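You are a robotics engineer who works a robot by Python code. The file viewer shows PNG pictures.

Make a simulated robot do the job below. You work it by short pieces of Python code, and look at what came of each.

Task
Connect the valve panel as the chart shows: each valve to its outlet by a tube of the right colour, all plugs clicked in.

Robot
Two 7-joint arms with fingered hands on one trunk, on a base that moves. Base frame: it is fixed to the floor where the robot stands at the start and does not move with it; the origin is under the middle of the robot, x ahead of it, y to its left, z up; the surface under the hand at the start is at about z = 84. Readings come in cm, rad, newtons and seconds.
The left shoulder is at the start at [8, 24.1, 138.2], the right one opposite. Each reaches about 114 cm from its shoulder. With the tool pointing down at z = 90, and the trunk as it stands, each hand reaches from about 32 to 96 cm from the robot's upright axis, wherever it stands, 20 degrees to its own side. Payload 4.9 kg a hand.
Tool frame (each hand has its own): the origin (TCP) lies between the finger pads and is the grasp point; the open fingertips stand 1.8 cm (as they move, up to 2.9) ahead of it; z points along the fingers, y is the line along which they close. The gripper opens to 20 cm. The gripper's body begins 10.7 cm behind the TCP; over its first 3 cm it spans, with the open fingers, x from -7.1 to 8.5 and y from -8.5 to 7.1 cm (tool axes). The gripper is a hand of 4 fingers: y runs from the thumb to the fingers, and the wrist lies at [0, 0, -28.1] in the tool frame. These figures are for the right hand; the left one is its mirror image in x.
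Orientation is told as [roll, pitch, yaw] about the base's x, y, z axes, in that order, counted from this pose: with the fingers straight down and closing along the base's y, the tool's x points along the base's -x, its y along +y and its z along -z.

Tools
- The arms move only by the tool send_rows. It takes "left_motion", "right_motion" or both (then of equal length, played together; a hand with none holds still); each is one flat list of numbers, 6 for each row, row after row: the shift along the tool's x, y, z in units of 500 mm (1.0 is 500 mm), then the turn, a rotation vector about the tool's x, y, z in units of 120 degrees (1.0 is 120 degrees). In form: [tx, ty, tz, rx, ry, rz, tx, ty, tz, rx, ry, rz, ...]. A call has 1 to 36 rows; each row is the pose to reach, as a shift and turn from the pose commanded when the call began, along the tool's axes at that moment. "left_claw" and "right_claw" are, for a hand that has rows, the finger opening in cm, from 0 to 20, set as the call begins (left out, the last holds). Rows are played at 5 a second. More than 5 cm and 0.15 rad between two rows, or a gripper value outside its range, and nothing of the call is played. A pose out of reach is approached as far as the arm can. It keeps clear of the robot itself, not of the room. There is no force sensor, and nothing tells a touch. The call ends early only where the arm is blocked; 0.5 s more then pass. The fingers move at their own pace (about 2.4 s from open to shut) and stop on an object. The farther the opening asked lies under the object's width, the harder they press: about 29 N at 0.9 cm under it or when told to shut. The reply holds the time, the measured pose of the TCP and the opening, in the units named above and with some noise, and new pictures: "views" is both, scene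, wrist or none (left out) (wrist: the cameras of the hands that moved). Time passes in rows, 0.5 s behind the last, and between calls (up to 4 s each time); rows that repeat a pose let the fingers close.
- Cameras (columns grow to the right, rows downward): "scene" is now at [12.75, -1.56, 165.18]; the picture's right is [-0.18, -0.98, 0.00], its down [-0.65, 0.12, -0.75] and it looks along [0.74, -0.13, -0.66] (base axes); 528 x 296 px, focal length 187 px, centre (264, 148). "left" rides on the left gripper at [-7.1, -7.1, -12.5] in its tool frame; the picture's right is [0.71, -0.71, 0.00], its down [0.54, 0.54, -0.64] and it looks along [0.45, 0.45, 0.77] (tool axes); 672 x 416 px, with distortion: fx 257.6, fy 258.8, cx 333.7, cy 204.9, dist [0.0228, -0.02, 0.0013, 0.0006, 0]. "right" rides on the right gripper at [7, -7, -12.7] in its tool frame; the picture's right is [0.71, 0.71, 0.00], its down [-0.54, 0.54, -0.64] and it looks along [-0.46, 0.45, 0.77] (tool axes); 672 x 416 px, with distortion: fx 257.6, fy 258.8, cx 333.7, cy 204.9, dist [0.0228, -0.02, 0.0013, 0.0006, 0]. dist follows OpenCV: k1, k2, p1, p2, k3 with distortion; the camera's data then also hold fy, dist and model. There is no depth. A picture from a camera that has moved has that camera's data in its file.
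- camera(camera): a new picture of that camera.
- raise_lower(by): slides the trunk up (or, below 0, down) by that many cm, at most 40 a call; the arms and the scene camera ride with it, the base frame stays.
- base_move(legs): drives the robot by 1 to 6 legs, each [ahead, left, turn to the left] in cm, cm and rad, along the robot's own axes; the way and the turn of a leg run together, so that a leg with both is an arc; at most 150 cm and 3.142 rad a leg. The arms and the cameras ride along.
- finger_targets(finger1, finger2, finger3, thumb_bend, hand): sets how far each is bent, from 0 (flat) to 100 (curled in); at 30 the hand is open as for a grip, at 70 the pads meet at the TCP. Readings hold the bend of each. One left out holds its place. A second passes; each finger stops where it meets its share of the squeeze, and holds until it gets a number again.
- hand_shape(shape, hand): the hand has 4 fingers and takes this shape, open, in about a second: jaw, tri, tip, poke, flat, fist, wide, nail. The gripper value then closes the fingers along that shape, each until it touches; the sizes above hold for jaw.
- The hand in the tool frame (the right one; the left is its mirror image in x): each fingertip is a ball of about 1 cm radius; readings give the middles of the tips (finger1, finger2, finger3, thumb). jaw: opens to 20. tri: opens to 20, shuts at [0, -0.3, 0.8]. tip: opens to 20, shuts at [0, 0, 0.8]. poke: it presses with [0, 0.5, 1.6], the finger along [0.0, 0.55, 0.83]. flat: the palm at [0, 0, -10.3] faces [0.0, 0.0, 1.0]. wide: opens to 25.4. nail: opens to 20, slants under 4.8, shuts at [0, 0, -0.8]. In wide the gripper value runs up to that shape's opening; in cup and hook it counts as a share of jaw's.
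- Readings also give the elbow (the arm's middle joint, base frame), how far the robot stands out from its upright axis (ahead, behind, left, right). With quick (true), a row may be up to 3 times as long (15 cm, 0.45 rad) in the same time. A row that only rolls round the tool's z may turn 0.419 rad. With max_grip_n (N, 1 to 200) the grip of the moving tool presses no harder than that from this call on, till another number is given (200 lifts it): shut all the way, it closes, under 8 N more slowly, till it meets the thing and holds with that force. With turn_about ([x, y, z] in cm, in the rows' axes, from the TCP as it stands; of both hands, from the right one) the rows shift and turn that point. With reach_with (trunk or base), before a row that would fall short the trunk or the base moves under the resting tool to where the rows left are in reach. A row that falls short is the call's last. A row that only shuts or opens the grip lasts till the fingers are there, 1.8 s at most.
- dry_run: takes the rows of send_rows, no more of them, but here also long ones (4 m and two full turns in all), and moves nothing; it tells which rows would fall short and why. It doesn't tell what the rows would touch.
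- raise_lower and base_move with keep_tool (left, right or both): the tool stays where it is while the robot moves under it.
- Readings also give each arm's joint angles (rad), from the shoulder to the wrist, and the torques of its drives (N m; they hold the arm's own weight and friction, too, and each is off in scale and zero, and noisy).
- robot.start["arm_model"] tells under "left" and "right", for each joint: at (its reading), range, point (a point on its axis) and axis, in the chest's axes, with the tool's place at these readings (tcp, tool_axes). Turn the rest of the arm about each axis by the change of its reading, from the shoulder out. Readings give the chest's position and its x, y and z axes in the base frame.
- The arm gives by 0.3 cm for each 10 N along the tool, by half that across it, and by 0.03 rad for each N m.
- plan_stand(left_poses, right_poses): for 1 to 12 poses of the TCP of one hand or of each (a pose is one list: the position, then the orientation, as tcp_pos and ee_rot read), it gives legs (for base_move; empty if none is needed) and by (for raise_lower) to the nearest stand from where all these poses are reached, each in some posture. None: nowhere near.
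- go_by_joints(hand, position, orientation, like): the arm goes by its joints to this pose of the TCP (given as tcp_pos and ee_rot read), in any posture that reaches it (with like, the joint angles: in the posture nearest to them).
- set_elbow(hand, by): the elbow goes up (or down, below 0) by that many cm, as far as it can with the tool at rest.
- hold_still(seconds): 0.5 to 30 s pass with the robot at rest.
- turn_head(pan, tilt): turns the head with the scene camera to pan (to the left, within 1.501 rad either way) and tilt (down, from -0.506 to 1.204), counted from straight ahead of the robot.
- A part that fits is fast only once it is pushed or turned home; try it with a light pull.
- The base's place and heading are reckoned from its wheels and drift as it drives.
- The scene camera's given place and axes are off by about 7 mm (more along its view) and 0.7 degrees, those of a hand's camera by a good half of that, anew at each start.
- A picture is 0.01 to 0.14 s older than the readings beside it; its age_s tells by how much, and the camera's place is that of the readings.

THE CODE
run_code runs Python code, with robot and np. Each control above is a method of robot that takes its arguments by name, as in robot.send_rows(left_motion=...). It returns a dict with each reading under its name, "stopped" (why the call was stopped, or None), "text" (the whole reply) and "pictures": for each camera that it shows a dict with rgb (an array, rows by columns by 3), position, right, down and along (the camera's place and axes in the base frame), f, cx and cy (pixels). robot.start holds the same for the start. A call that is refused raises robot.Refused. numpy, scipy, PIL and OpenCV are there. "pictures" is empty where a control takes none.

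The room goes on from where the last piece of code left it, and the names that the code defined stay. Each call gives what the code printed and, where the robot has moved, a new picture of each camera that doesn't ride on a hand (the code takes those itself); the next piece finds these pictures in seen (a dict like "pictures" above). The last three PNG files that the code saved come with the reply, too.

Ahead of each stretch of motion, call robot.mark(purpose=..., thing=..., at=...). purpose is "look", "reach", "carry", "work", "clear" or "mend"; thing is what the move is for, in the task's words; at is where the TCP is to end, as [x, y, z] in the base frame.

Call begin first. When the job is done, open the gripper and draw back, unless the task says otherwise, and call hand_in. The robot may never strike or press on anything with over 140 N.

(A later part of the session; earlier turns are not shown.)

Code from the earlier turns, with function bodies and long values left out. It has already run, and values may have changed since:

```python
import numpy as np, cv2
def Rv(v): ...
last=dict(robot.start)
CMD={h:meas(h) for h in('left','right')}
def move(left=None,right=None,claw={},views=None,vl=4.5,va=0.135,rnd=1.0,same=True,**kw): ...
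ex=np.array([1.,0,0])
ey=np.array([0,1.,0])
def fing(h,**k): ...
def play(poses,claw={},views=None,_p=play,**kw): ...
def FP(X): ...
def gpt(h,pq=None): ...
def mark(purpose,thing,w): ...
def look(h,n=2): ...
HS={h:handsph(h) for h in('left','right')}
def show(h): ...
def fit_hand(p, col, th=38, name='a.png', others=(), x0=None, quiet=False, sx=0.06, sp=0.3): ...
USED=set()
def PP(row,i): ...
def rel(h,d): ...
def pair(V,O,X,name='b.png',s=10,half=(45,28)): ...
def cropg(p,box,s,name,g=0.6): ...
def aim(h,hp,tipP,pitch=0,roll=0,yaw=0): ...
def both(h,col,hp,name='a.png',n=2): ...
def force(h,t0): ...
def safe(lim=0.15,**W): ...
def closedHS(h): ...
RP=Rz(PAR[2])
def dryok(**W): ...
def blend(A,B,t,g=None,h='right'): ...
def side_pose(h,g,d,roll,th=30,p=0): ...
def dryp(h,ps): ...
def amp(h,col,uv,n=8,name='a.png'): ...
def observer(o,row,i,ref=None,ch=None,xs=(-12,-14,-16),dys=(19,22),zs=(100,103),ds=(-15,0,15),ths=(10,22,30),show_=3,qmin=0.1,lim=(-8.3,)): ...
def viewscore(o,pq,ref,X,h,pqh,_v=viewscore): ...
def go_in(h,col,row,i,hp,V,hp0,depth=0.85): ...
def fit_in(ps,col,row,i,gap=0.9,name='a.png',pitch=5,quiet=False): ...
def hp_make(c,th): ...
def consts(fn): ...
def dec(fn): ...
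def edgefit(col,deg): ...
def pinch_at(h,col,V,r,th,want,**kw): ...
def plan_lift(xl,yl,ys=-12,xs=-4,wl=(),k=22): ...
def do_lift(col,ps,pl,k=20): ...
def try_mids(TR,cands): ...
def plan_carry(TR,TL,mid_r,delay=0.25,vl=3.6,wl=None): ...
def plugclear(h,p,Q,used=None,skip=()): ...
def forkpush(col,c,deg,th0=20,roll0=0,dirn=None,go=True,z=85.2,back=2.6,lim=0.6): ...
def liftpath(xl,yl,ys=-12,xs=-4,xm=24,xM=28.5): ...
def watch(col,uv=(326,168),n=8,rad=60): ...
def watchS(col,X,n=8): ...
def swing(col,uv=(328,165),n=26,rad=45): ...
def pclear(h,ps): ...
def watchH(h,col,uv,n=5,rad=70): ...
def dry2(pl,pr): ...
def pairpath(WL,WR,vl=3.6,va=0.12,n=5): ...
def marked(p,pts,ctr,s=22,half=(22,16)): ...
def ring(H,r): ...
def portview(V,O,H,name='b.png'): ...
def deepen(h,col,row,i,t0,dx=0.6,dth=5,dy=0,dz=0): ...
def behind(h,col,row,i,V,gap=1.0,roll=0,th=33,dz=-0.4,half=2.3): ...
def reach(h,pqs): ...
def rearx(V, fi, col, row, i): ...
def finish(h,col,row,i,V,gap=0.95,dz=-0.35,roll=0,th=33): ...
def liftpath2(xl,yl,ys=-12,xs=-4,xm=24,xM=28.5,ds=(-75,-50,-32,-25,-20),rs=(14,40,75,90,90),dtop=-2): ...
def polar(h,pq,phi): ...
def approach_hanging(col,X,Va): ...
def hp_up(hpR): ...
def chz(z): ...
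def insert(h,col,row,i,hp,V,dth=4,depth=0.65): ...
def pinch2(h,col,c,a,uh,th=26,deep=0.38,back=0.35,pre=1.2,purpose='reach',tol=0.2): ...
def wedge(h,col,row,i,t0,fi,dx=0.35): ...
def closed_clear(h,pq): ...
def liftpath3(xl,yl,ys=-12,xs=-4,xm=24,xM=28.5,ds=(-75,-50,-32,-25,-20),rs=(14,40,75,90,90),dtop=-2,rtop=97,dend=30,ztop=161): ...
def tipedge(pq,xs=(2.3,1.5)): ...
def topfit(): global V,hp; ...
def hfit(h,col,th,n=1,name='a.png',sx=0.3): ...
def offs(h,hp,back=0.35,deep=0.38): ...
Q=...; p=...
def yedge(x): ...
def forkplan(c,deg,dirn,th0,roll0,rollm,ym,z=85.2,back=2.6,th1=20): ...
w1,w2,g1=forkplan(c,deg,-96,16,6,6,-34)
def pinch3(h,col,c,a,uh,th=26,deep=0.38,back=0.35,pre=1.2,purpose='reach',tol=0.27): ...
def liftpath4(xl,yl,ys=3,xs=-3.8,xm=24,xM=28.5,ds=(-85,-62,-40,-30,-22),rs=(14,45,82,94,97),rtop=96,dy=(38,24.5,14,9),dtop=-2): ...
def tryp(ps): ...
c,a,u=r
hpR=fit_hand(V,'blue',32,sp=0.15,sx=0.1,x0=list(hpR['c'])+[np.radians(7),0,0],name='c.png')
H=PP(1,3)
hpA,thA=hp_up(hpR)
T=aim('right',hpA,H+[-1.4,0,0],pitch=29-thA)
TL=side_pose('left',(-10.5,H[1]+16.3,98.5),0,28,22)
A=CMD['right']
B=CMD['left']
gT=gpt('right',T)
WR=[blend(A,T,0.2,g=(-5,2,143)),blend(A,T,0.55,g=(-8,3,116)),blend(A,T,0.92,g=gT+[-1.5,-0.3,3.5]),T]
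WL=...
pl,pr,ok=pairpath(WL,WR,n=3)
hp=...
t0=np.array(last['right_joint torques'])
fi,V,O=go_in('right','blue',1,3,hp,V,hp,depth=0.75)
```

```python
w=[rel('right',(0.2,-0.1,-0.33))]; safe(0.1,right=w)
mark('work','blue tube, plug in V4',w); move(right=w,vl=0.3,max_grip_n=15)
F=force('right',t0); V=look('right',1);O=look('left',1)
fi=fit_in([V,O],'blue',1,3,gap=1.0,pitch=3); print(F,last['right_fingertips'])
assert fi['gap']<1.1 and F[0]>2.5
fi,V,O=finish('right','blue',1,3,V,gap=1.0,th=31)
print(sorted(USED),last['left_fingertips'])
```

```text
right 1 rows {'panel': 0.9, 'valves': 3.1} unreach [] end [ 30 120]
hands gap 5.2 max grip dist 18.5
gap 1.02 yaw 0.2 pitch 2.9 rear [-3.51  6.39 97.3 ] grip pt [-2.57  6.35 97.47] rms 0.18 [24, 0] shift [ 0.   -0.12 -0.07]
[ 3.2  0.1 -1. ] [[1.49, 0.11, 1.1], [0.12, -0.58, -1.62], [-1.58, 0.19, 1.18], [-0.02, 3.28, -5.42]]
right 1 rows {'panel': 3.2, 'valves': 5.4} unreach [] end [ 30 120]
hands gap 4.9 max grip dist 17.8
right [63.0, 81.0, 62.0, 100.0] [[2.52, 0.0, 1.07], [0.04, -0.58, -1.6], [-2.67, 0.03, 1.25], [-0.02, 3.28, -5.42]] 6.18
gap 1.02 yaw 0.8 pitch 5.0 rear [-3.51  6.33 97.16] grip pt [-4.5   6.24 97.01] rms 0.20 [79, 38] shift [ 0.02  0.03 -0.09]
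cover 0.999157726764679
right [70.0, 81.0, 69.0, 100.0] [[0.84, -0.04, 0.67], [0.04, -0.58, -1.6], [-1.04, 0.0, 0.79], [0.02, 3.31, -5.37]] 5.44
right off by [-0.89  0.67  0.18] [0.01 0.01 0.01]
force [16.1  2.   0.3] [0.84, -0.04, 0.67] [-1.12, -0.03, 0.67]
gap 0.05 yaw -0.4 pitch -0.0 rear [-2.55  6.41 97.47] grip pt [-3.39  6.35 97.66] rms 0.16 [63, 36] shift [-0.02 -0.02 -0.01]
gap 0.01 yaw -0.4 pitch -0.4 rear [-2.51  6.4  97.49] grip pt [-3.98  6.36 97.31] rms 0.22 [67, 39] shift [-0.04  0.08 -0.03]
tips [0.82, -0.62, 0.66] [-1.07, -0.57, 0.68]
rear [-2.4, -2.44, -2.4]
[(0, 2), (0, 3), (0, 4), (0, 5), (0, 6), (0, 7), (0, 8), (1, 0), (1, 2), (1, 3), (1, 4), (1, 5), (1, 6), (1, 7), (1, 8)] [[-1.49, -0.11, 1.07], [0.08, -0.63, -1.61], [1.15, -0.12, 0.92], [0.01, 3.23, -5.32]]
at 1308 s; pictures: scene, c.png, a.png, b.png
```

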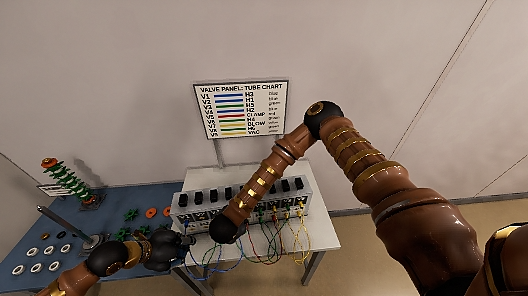

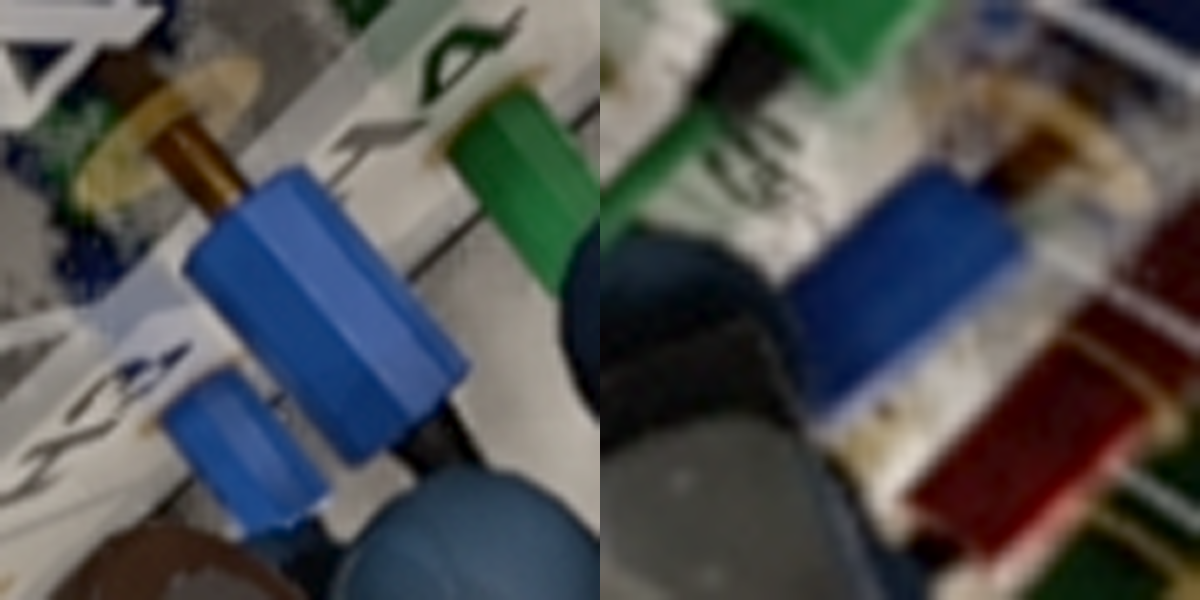

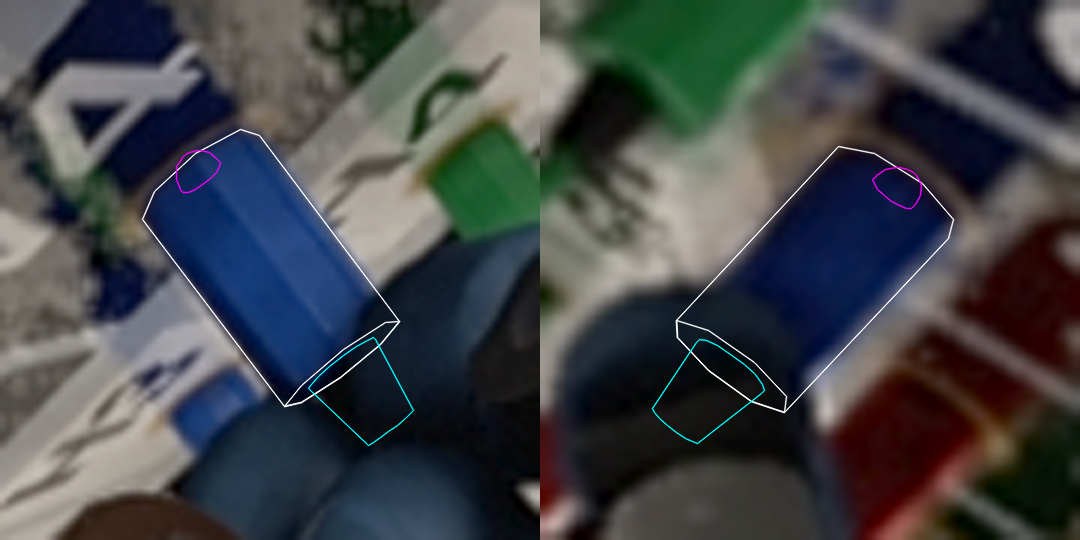

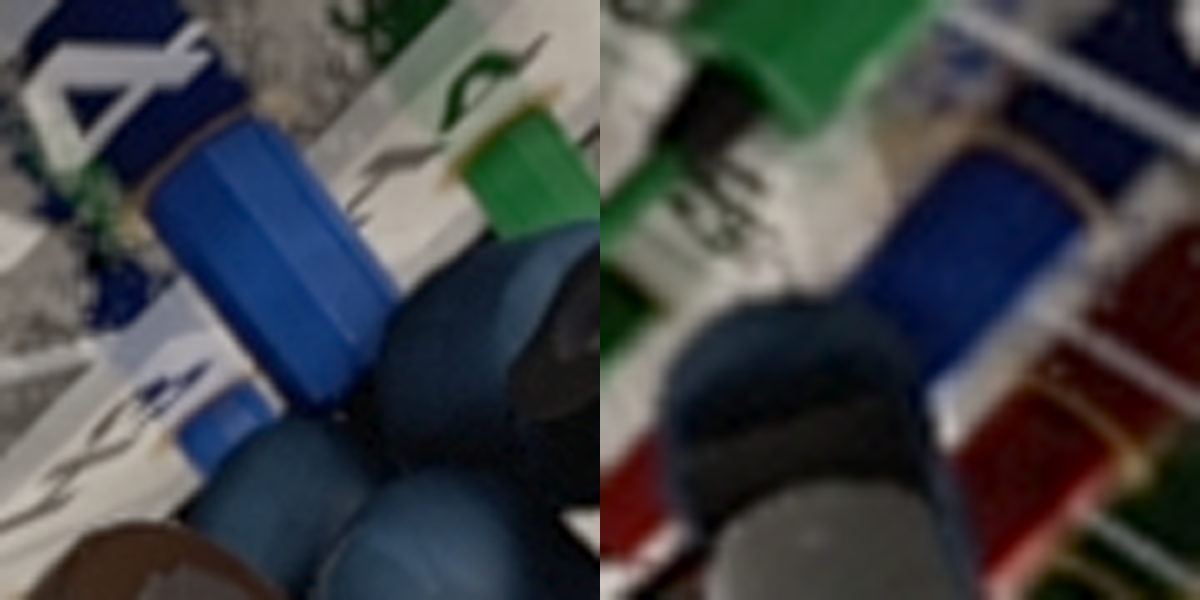

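```python
cropg(O,(250,110,410,240),6,'b.png',g=0.6)
for th0 in (15,-10):
    hp=fit_hand(O,'blue',th0,sp=0.5,sx=0.15,x0=[-0.1,-0.5,0.9,0,0,0],name='a.png' if th0>0 else 'c.png')
```

```text
left c [-0.12 -0.63  0.25] tip [-0.15 -3.31 -0.02] theta -5.7 yaw 0.8 spin -6 pinch behind/above 0.58 -0.68 rms 0.39 n 102 sd [0.07 0.05 0.14] [1.  1.4]
left c [-0.12 -0.63  0.24] tip [-0.16 -3.31 -0.03] theta -5.7 yaw 0.8 spin -6 pinch behind/above 0.58 -0.69 rms 0.38 n 102 sd [0.07 0.05 0.14] [0.9 1.4]
at 1308 s; pictures: b.png, a.png, c.png
```

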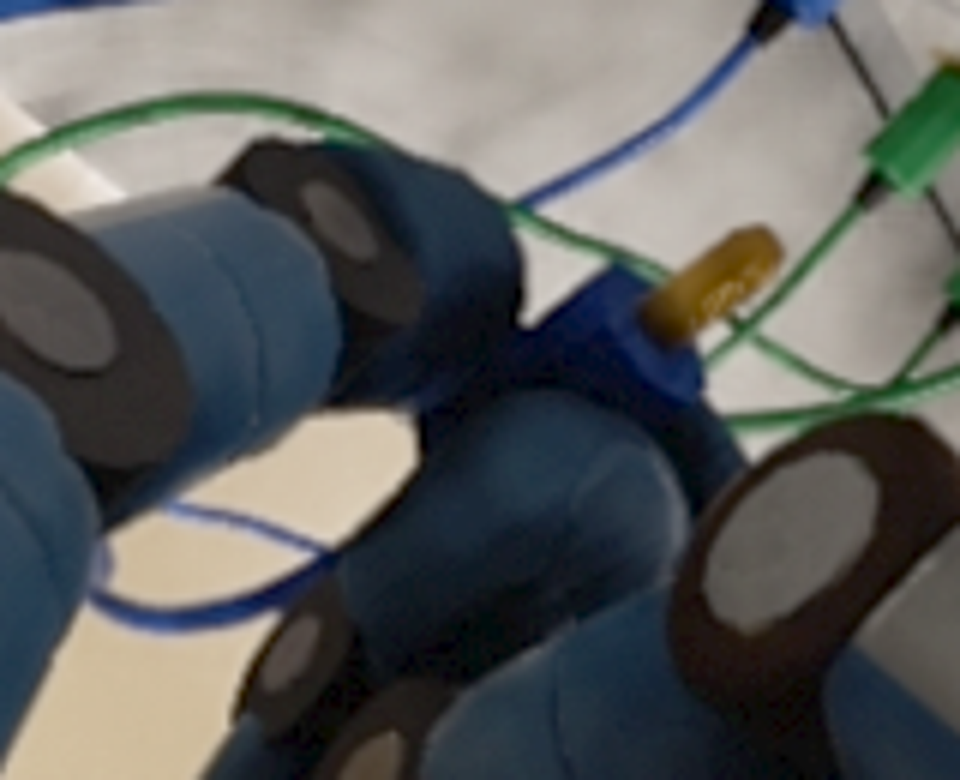

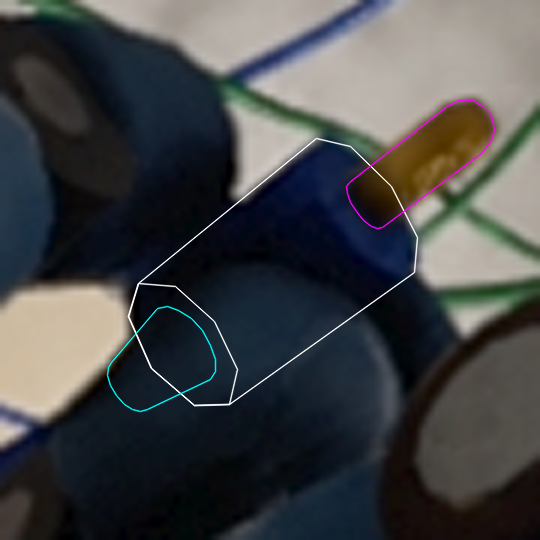

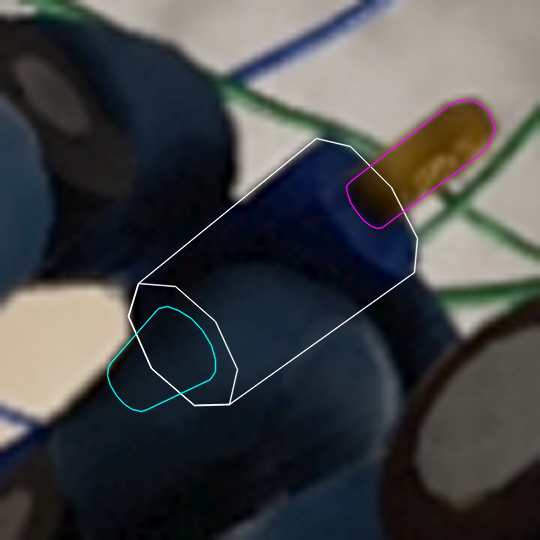

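```python
H=PP(0,1)
hpL=hp_make([-0.1,-0.55,0.45],-11)
T=aim('left',hpL,H+[-1.5,0,0],pitch=27+11)
TR=side_pose('right',(-13,H[1]-18,99.5),0,0,18)
A=CMD['right'];B=CMD['left']; gT=gpt('left',T); gA=gpt('right',A)
WR=[blend(A,TR,0.3,g=gA+[-2.0,-0.3,2.6]),blend(A,TR,0.8,g=(-11,H[1]-17,100.5)),TR,TR]
WL=[B,blend(B,T,0.55,g=(-8.5,H[1]+0.9,96.5),h='left'),blend(B,T,0.95,g=gT+[-0.8,0,3.2],h='left'),T]
pl,pr,ok=pairpath(WL,WR,n=3,vl=3.0); print(gT)
if ok:
    mark('clear','blue tube, plug in V4',pr)
    fing('right',finger1=65.5,finger3=65.5)
    mark('carry','blue tube to H2',pl)
    play({'left':pl,'right':pr},max_grip_n=15)
    print(last['left_fingertips'])
    V0=look('left',1); hpL=fit_hand(V0,'blue',-11,sp=0.5,sx=0.15,x0=[-0.1,-0.55,0.45,0,0,0],name='c.png')
    hp,V,O=both('left','blue',hpL); portview(V,O,H)
    print(H); show('left')
```

```text
left 12 rows {'panel': 2.0, 'valves': 4.2, 'table': 1.7} unreach []
right 12 rows {'panel': 2.9, 'valves': 5.0} unreach []
hands gap 3.6 max grip dist 23.7
True True {(1, 0): (2.8, -0.6), (1, 2): (3.2, -0.9), (0, 2): (1.1, 0.5)} {(1, 2): (1.8, 1.6), (1, 4): (1.9, 1.7), (1, 3): (1.5, 1.5)}
[-3.96 19.06 86.8 ]
right [65.0, 81.0, 65.0, 100.0] [[2.24, -0.09, 0.84], [0.01, -0.6, -1.52], [-2.21, -0.09, 0.8], [0.02, 3.31, -5.37]] 5.82
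[[-1.5, -0.12, 0.95], [-0.07, -0.59, -1.59], [1.15, -0.12, 0.92], [0.01, 3.23, -5.32]]
left c [-0.28 -0.77 -0.07] tip [-0.33 -3.47 -0.17] theta -2.1 yaw 1.3 spin -9 pinch behind/above 0.69 -0.98 rms 0.42 n 117 sd [0.07 0.04 0.13] [0.8 1.5]
left tip [-1.42 19.43 89.29] yaw 1.2 pitch 29.6 | tool tip [-0.31 -3.46 -0.11] theta -2.5 behind 0.68 rms 0.40 [109, 60]
[ 0.   19.16 89.02]
left grip [-3.92 19.18 86.83] q [ 1.31  0.87 -2.23  2.16  0.21 -1.33 -1.98] elbow [-38.32  54.59 117.16] tips [[-1.5, -0.12, 0.95], [-0.07, -0.59, -1.59], [1.15, -0.12, 0.92], [0.01, 3.23, -5.32]]
at 1312 s; pictures: scene, c.png, a.png, b.png
```

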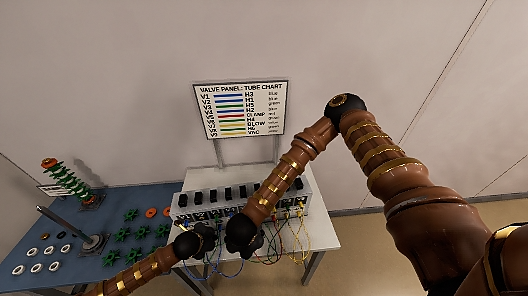

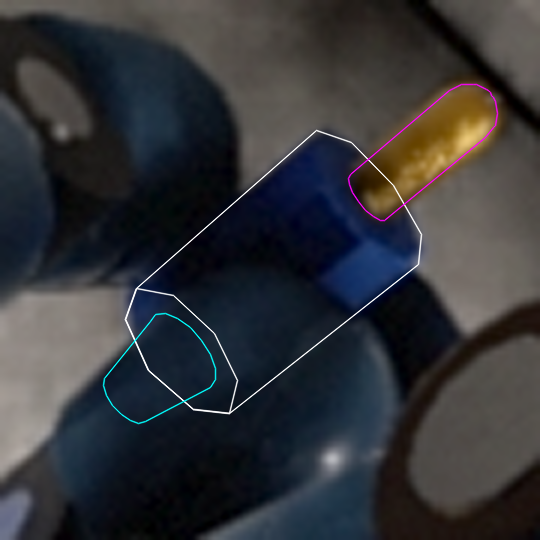

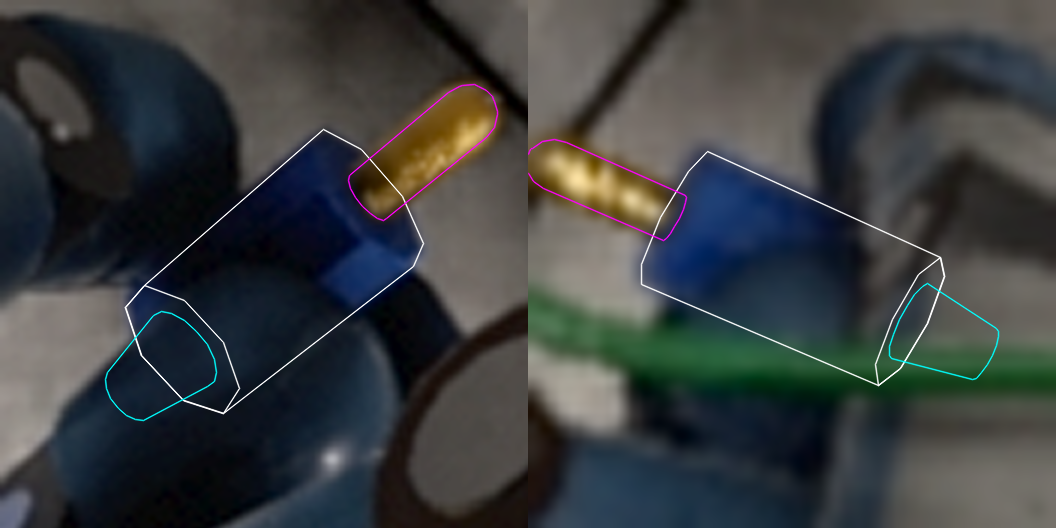

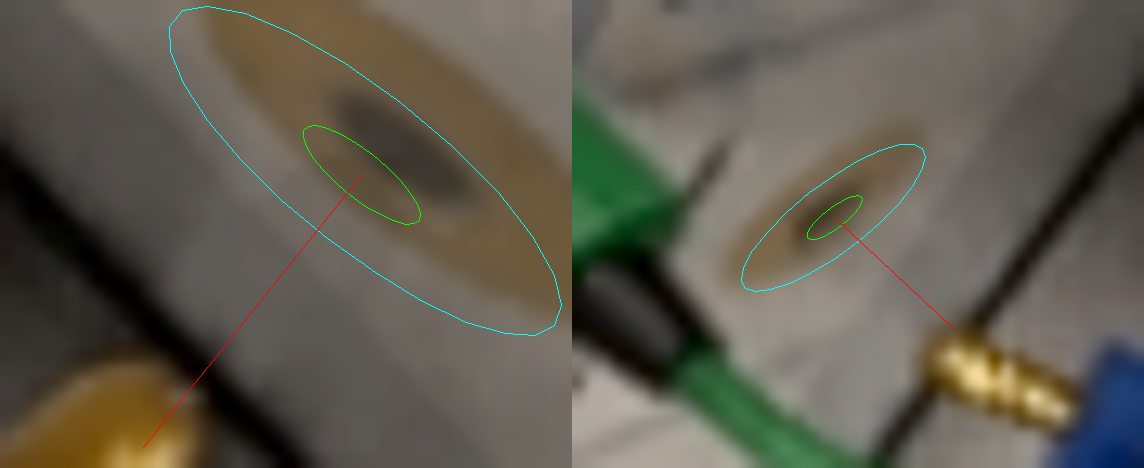

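```python
def leverplan(h,hp,H,dt=3,xb=0.05,dz=0.0):
    p,Q=CMD[h]; aP=hp['aP']; Bt=hp['tip']-0.26*hp['a']; BP=hp['tipP']-0.26*aP
    R=RP@Rv(-ey*np.radians(dt))@RP.T; Q2=R@Q
    at=lambda X:(p+Q@Bt+RP@(np.array(X)-BP)-Q2@Bt,Q2)
    return at
at=leverplan('left',hp,H)
w=[at(H+[-0.7,0,-0.02]),at(H+[0.06,0,-0.02])]
for pq in w: print(gpt('left',pq),closed_clear('left',pq),plugclear('left',*pq))
print(dryok(left=w))
cropg(V,(150,0,672,416),2,'b.png',g=0.6); cropg(O,(150,0,500,300),3,'c.png',g=0.6)
```

```text
[-2.89 18.8  86.51] {'panel': 1.7, 'valves': 4.0, 'table': 1.4} {(1, 2): (2.8, -0.5), (0, 2): (0.2, -0.3), (1, 0): (2.5, -0.3)}
[-2.13 18.8  86.51] {'panel': 0.9, 'valves': 3.2, 'table': 1.4} {(1, 2): (2.3, -1.2), (0, 2): (-0.4, -0.3), (1, 0): (2.3, -0.7)}
True
at 1312 s; pictures: scene, b.png, c.png
```

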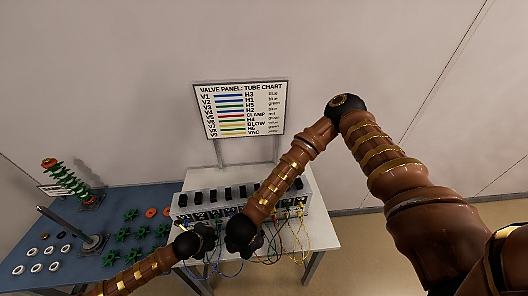

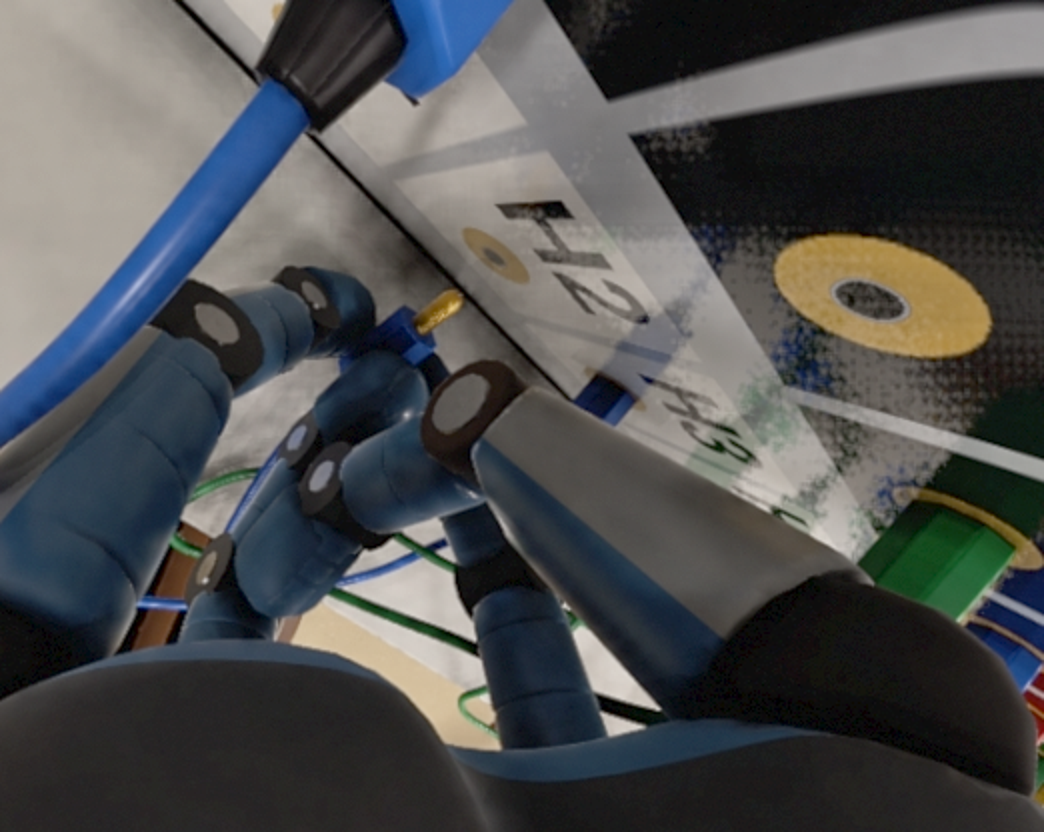

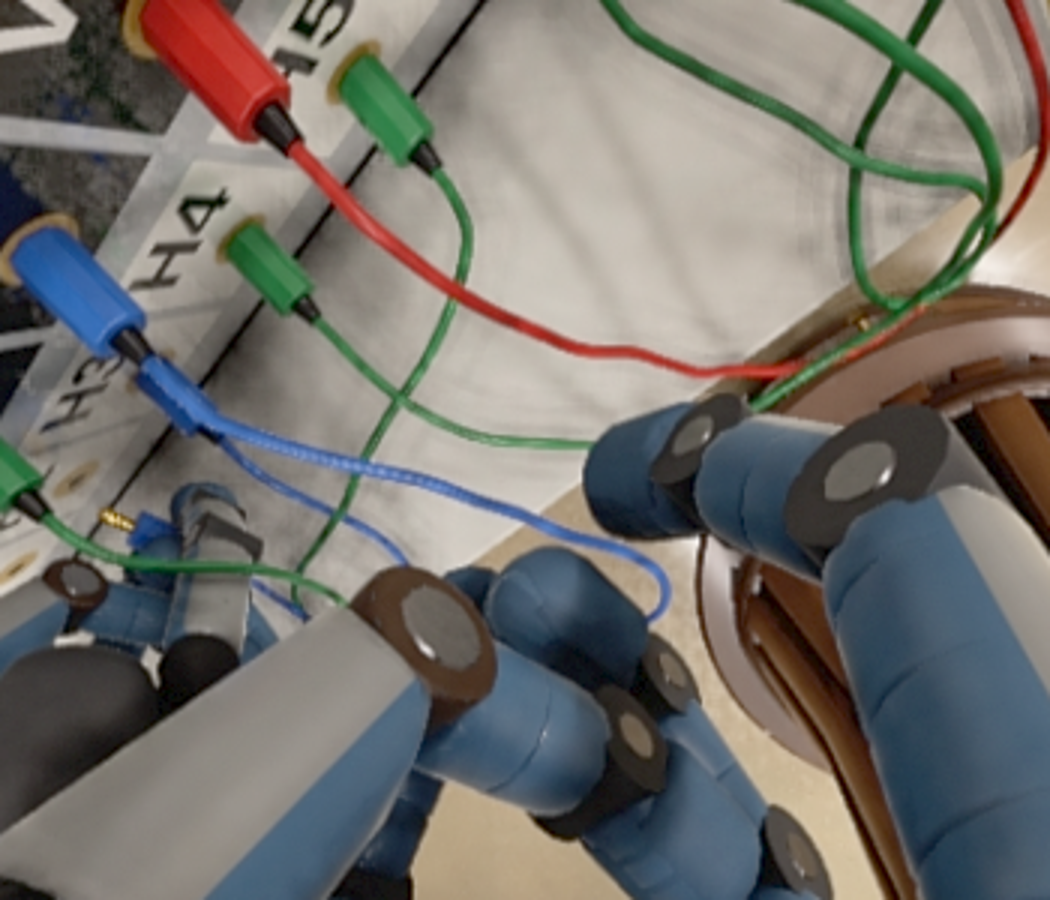

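```python
keep=HS['left'].copy(); HS['left']=closedHS('left'); pc=plugclear('left',*w[-1]); HS['left']=keep; print(pc)
assert min(v[0] for v in pc.values())>0.2
p,Q=w[-1]
w2=w+[(p+RP@np.array([-0.12,0,0.55]),Q),(p+RP@np.array([-0.17,0,1.15]),Q)]
t0=np.array(last['left_joint torques'])
mark('work','blue tube, plug into H2',w2)
move(left=w2,vl=0.4,va=0.04,rnd=0.3,max_grip_n=15)
print(force('left',t0),last['left_fingertips'])
V=look('left',1);O=look('right',1)
fi=fit_in([V,O],'blue',0,1,gap=1.15,pitch=12); pair(V,O,H+[-1.5,0,0])
```

```text
{(1, 2): (2.3, -1.2), (0, 2): (0.2, 0.3), (1, 0): (2.3, -0.5)}
Traceback (most recent call last):
  File "code390", line 2, in <module>
    assert min(v[0] for v in pc.values())>0.2
           ^^^^^^^^^^^^^^^^^^^^^^^^^^^^^^^^^^
AssertionError
at 1312 s; pictures: none, as the robot has not moved
```

```python
def leverplan(h,hp,H,dt=3,roll=0):
    p,Q=CMD[h]; aP=hp['aP']; Bt=hp['tip']-0.26*hp['a']; BP=hp['tipP']-0.26*aP
    R=RP@Rv(aP*np.radians(roll))@Rv(-ey*np.radians(dt))@RP.T; Q2=R@Q
    return lambda X:(p+Q@Bt+RP@(np.array(X)-BP)-Q2@Bt,Q2)
def cpc(h,pq):
    keep=HS[h].copy(); HS[h]=closedHS(h)
    try: return plugclear(h,*pq)
    finally: HS[h]=keep
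at=leverplan('left',hp,H,dt=3,roll=-7)
w=[at(H+[-0.7,0,-0.02]),at(H+[0.06,0,-0.02])]
p,Q=w[-1]
w2=w+[(p+RP@np.array([-0.12,0,0.55]),Q),(p+RP@np.array([-0.17,0,1.15]),Q)]
for pq in w2: print(gpt('left',pq),closed_clear('left',pq),cpc('left',pq))
assert min(v[0] for pq in w2 for v in cpc('left',pq).values())>0.35 and min(closed_clear('left',pq)['panel'] for pq in w2)>0.5 and dryok(left=w2)
t0=np.array(last['left_joint torques'])
mark('work','blue tube, plug into H2',w2)
move(left=w2,vl=0.4,va=0.05,rnd=0.3,max_grip_n=15)
print(force('left',t0),last['left_fingertips'])
V=look('left',1);O=look('right',1)
fi=fit_in([V,O],'blue',0,1,gap=1.15,pitch=12); pair(V,O,H+[-1.5,0,0])
```

```text
[-2.91 18.69 86.55] {'panel': 1.3, 'valves': 3.6, 'table': 1.3} {(1, 2): (3.9, 0.4), (0, 2): (1.3, 1.0), (1, 0): (2.0, -0.4)}
[-2.15 18.69 86.55] {'panel': 0.6, 'valves': 2.8, 'table': 1.3} {(1, 2): (3.3, 0.1), (0, 2): (0.9, 0.9), (1, 0): (1.5, -0.6)}
[-2.27 18.69 87.1 ] {'panel': 0.7, 'valves': 2.9, 'table': 1.8} {(1, 2): (3.1, 0.0), (0, 2): (1.2, 1.2), (1, 0): (1.9, -1.1)}
[-2.32 18.69 87.7 ] {'panel': 0.7, 'valves': 3.0, 'table': 2.4} {(1, 2): (2.7, -0.3), (0, 2): (1.3, 1.7), (1, 0): (2.4, -1.0)}
[3.4 0.7 3.7] [[-1.4, 0.09, 0.99], [0.08, -0.55, -1.72], [1.07, 0.0, 0.9], [0.03, 3.3, -5.32]]
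gap 1.30 yaw 0.0 pitch 12.7 rear [-3.71 19.15 88.18] grip pt [-2.54 18.82 87.69] rms 0.22 [19, 12] shift [-0.03  0.1   0.03]
at 1314 s; pictures: scene, a.png, b.png
```

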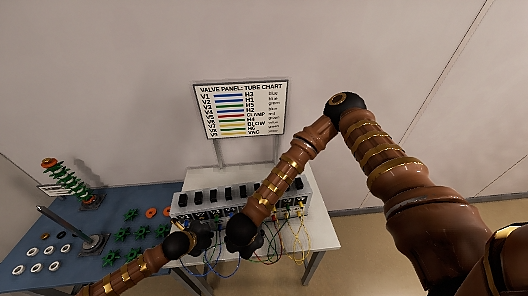

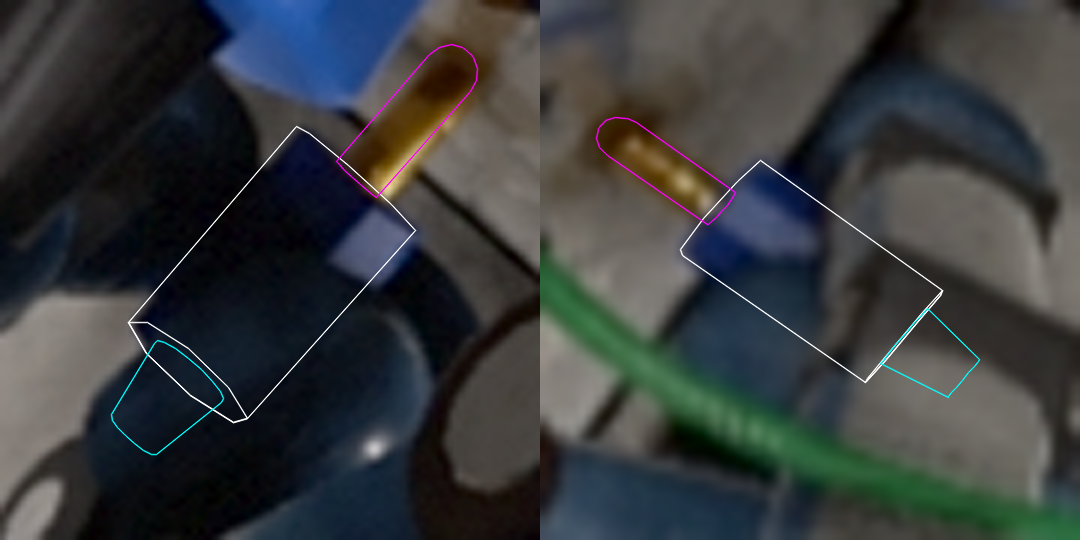

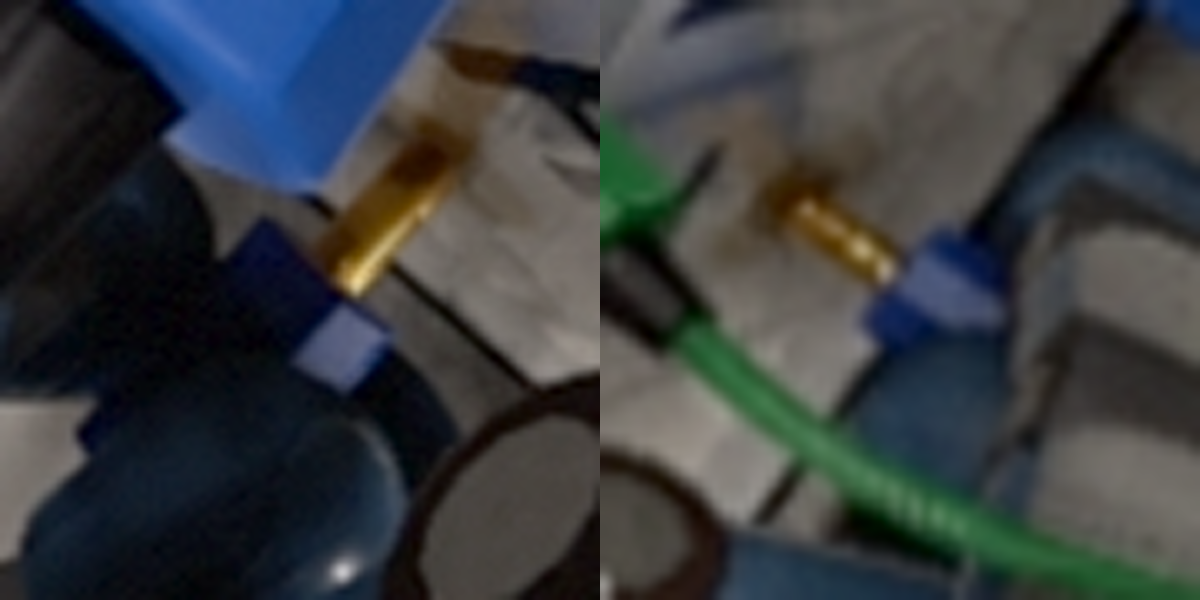

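```python
w=[rel('left',(0.0,0.03,0.35)),rel('left',(0.22,0.05,0.55))]
for pq in w: print(gpt('left',pq),closed_clear('left',pq))
move(left=w,vl=0.3,rnd=0.3,max_grip_n=15)
print(force('left',t0),last['left_fingertips'])
V=look('left',1);O=look('right',1)
fi=fit_in([V,O],'blue',0,1,gap=1.05,pitch=4); pair(V,O,H+[-1.5,0,0])
```

```text
[-2.32 18.72 88.05] {'panel': 0.7, 'valves': 3.0, 'table': 2.8}
[-2.1  18.74 88.25] {'panel': 0.5, 'valves': 2.8, 'table': 3.0}
[3.4 1.1 6.8] [[-1.4, 0.09, 0.99], [0.0, -0.7, -1.8], [1.17, 0.07, 0.88], [0.01, 3.27, -5.36]]
gap 1.32 yaw -0.8 pitch 7.1 rear [-3.79 19.21 88.56] grip pt [-2.48 18.93 88.06] rms 0.20 [20, 7] shift [-0.01  0.09 -0.08]
at 1315 s; pictures: scene, a.png, b.png
```

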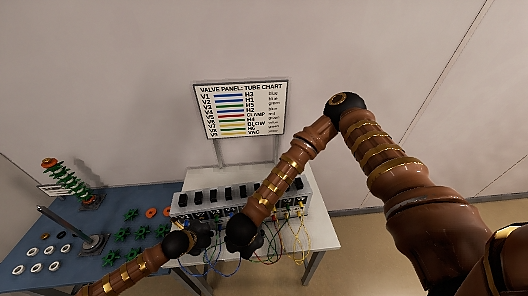

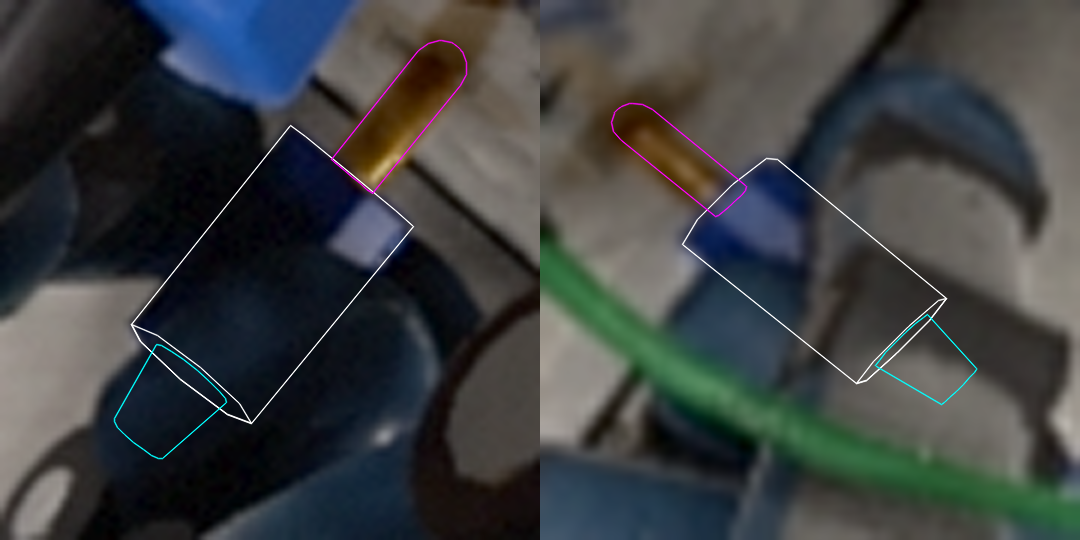

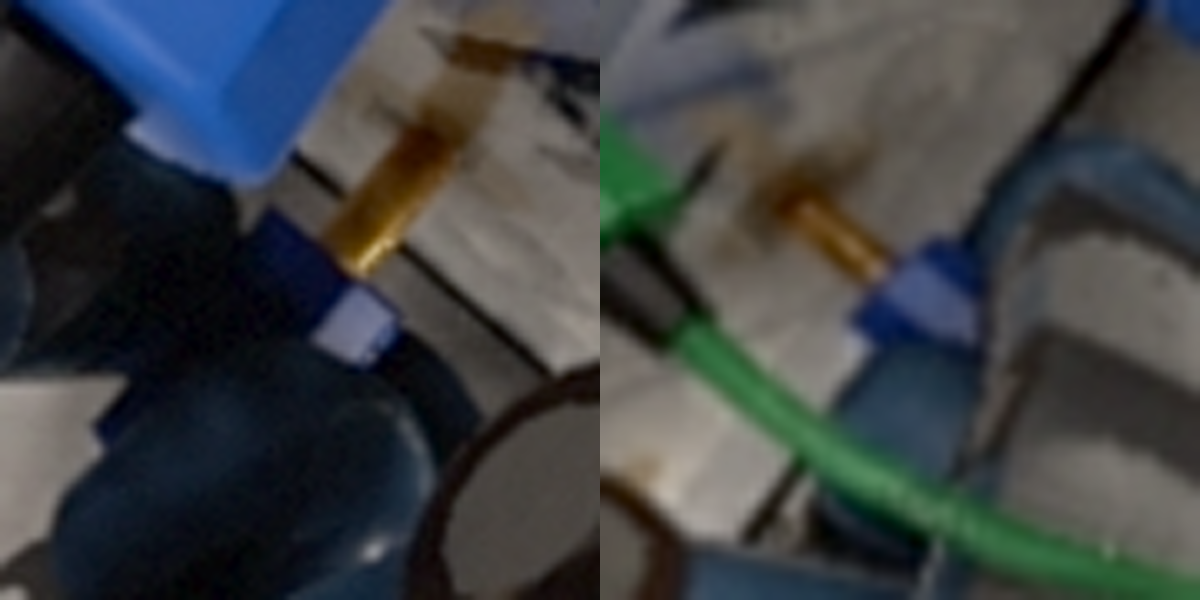

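```python
w=[rel('left',(0.0,0.0,-0.3)),rel('left',(0.25,0.0,-0.33))]
for pq in w: print(gpt('left',pq),closed_clear('left',pq))
move(left=w,vl=0.25,rnd=0.2,max_grip_n=15)
print(force('left',t0),last['left_fingertips'])
V=look('left',1);O=look('right',1)
fi=fit_in([V,O],'blue',0,1,gap=1.05,pitch=6); pair(V,O,H+[-1.5,0,0])
```

```text
[-2.1  18.74 87.95] {'panel': 0.5, 'valves': 2.8, 'table': 2.7}
[-1.85 18.74 87.92] {'panel': 0.3, 'valves': 2.5, 'table': 2.6}
[0.9 0.8 3.8] [[-1.31, -0.11, 1.05], [0.05, -0.55, -1.69], [1.1, 0.03, 0.93], [0.05, 3.33, -5.36]]
gap 1.30 yaw -3.5 pitch 3.2 rear [-3.78 19.39 88.82] grip pt [-2.01 18.71 87.82] rms 0.25 [13, 5] shift [ 0.02  0.01 -0.  ]
at 1317 s; pictures: scene, a.png, b.png
```

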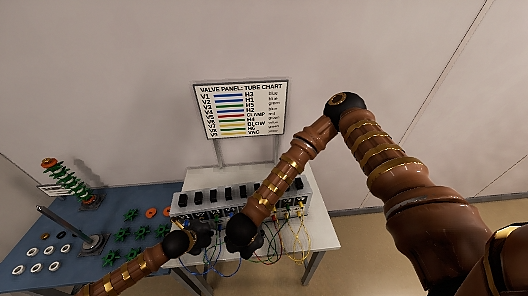

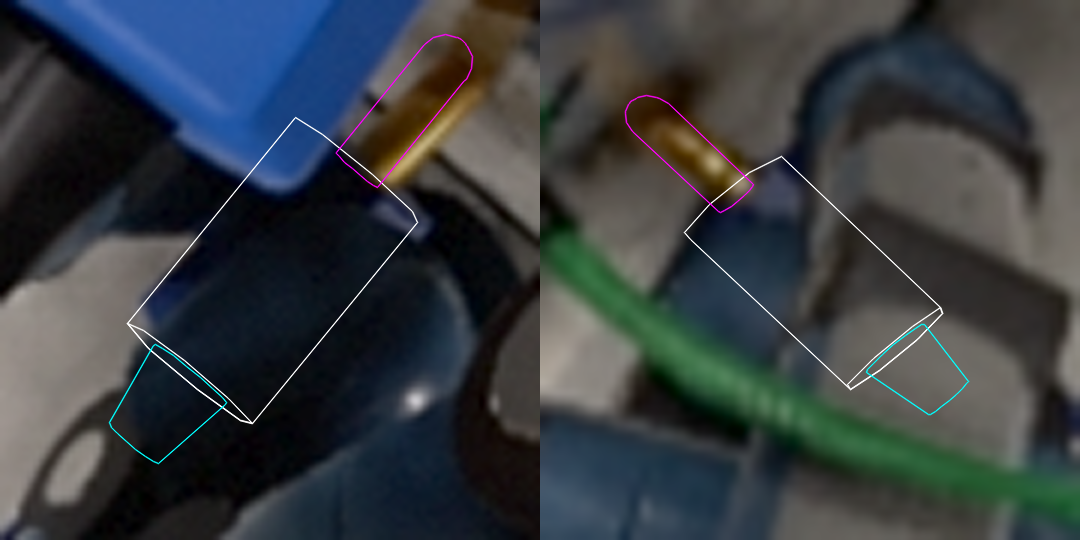

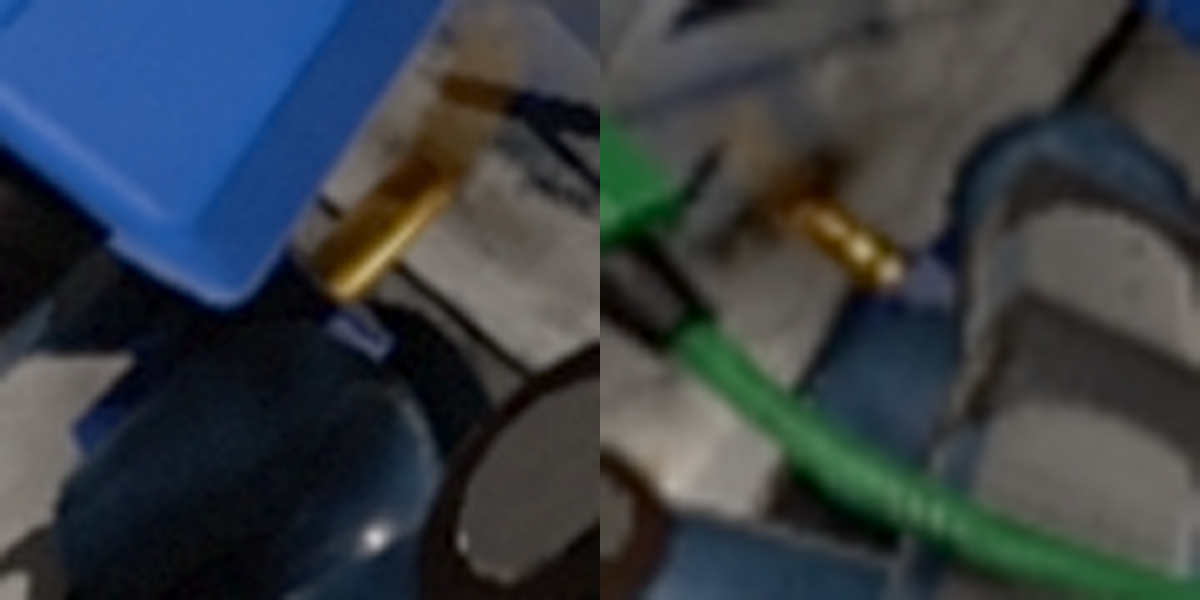

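```python
t,Q=fi['tool']; cT=Q.T@(FP(fi['c']+[-0.12,0,0])-t); aT=Q.T@(RP@fi['a']); print(cT,aT,np.degrees(np.arcsin(aT[2])))
p,Q=CMD['left']; Bt=cT+2.44*aT
Q2=RP@Rv(ex*np.radians(6))@RP.T@Q
w=[rel('left',(-0.35,0,0)),(p+Q@Bt+RP@np.array([-0.9,0.05,0.0])-Q2@Bt,Q2)]
for pq in w: print(gpt('left',pq),closed_clear('left',pq),cpc('left',pq))
mark('mend','blue tube, plug into H2',w)
move(left=w,vl=0.5,va=0.06,rnd=0.3,max_grip_n=15)
V0=look('left',1); hpL=fit_hand(V0,'blue',18,sp=0.3,sx=0.15,x0=list(cT)+[0,0,0],name='c.png'); print(V0['tips'])
hp,V,O=both('left','blue',hpL); portview(V,O,H)
```

```text
[-0.44  0.03 -0.51] [ 0.01 -0.89  0.45] 27.041035536477487
[-2.2  18.74 87.92] {'panel': 0.6, 'valves': 2.9, 'table': 2.6} {(1, 2): (2.5, -0.2), (0, 2): (1.3, 1.9), (1, 0): (2.4, -0.7)}
[-2.75 18.92 87.88] {'panel': 1.2, 'valves': 3.4, 'table': 2.7} {(1, 2): (3.2, -0.5), (0, 2): (1.5, 1.4), (1, 0): (2.7, -0.2)}
left off by [0.24 0.16 0.16] [-0. -0.  0.]
left c [-0.21  0.07 -0.11] tip [ 0.02 -2.61  0.05] theta 3.4 yaw -5.2 spin 12 pinch behind/above -0.24 -0.94 rms 0.43 n 98 sd [0.06 0.05 0.13] [1.4 2. ]
[[-1.26 -0.21  0.9 ]
 [ 0.05 -0.55 -1.69]
 [ 1.09  0.02  0.87]
 [ 0.05  3.33 -5.36]]
left tip [-0.97 18.83 89.65] yaw -11.2 pitch 23.1 | tool tip [ 0.19 -2.52  0.36] theta 6.9 behind -0.34 rms 0.38 [91, 41]
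at 1318 s; pictures: scene, c.png, a.png, b.png
```

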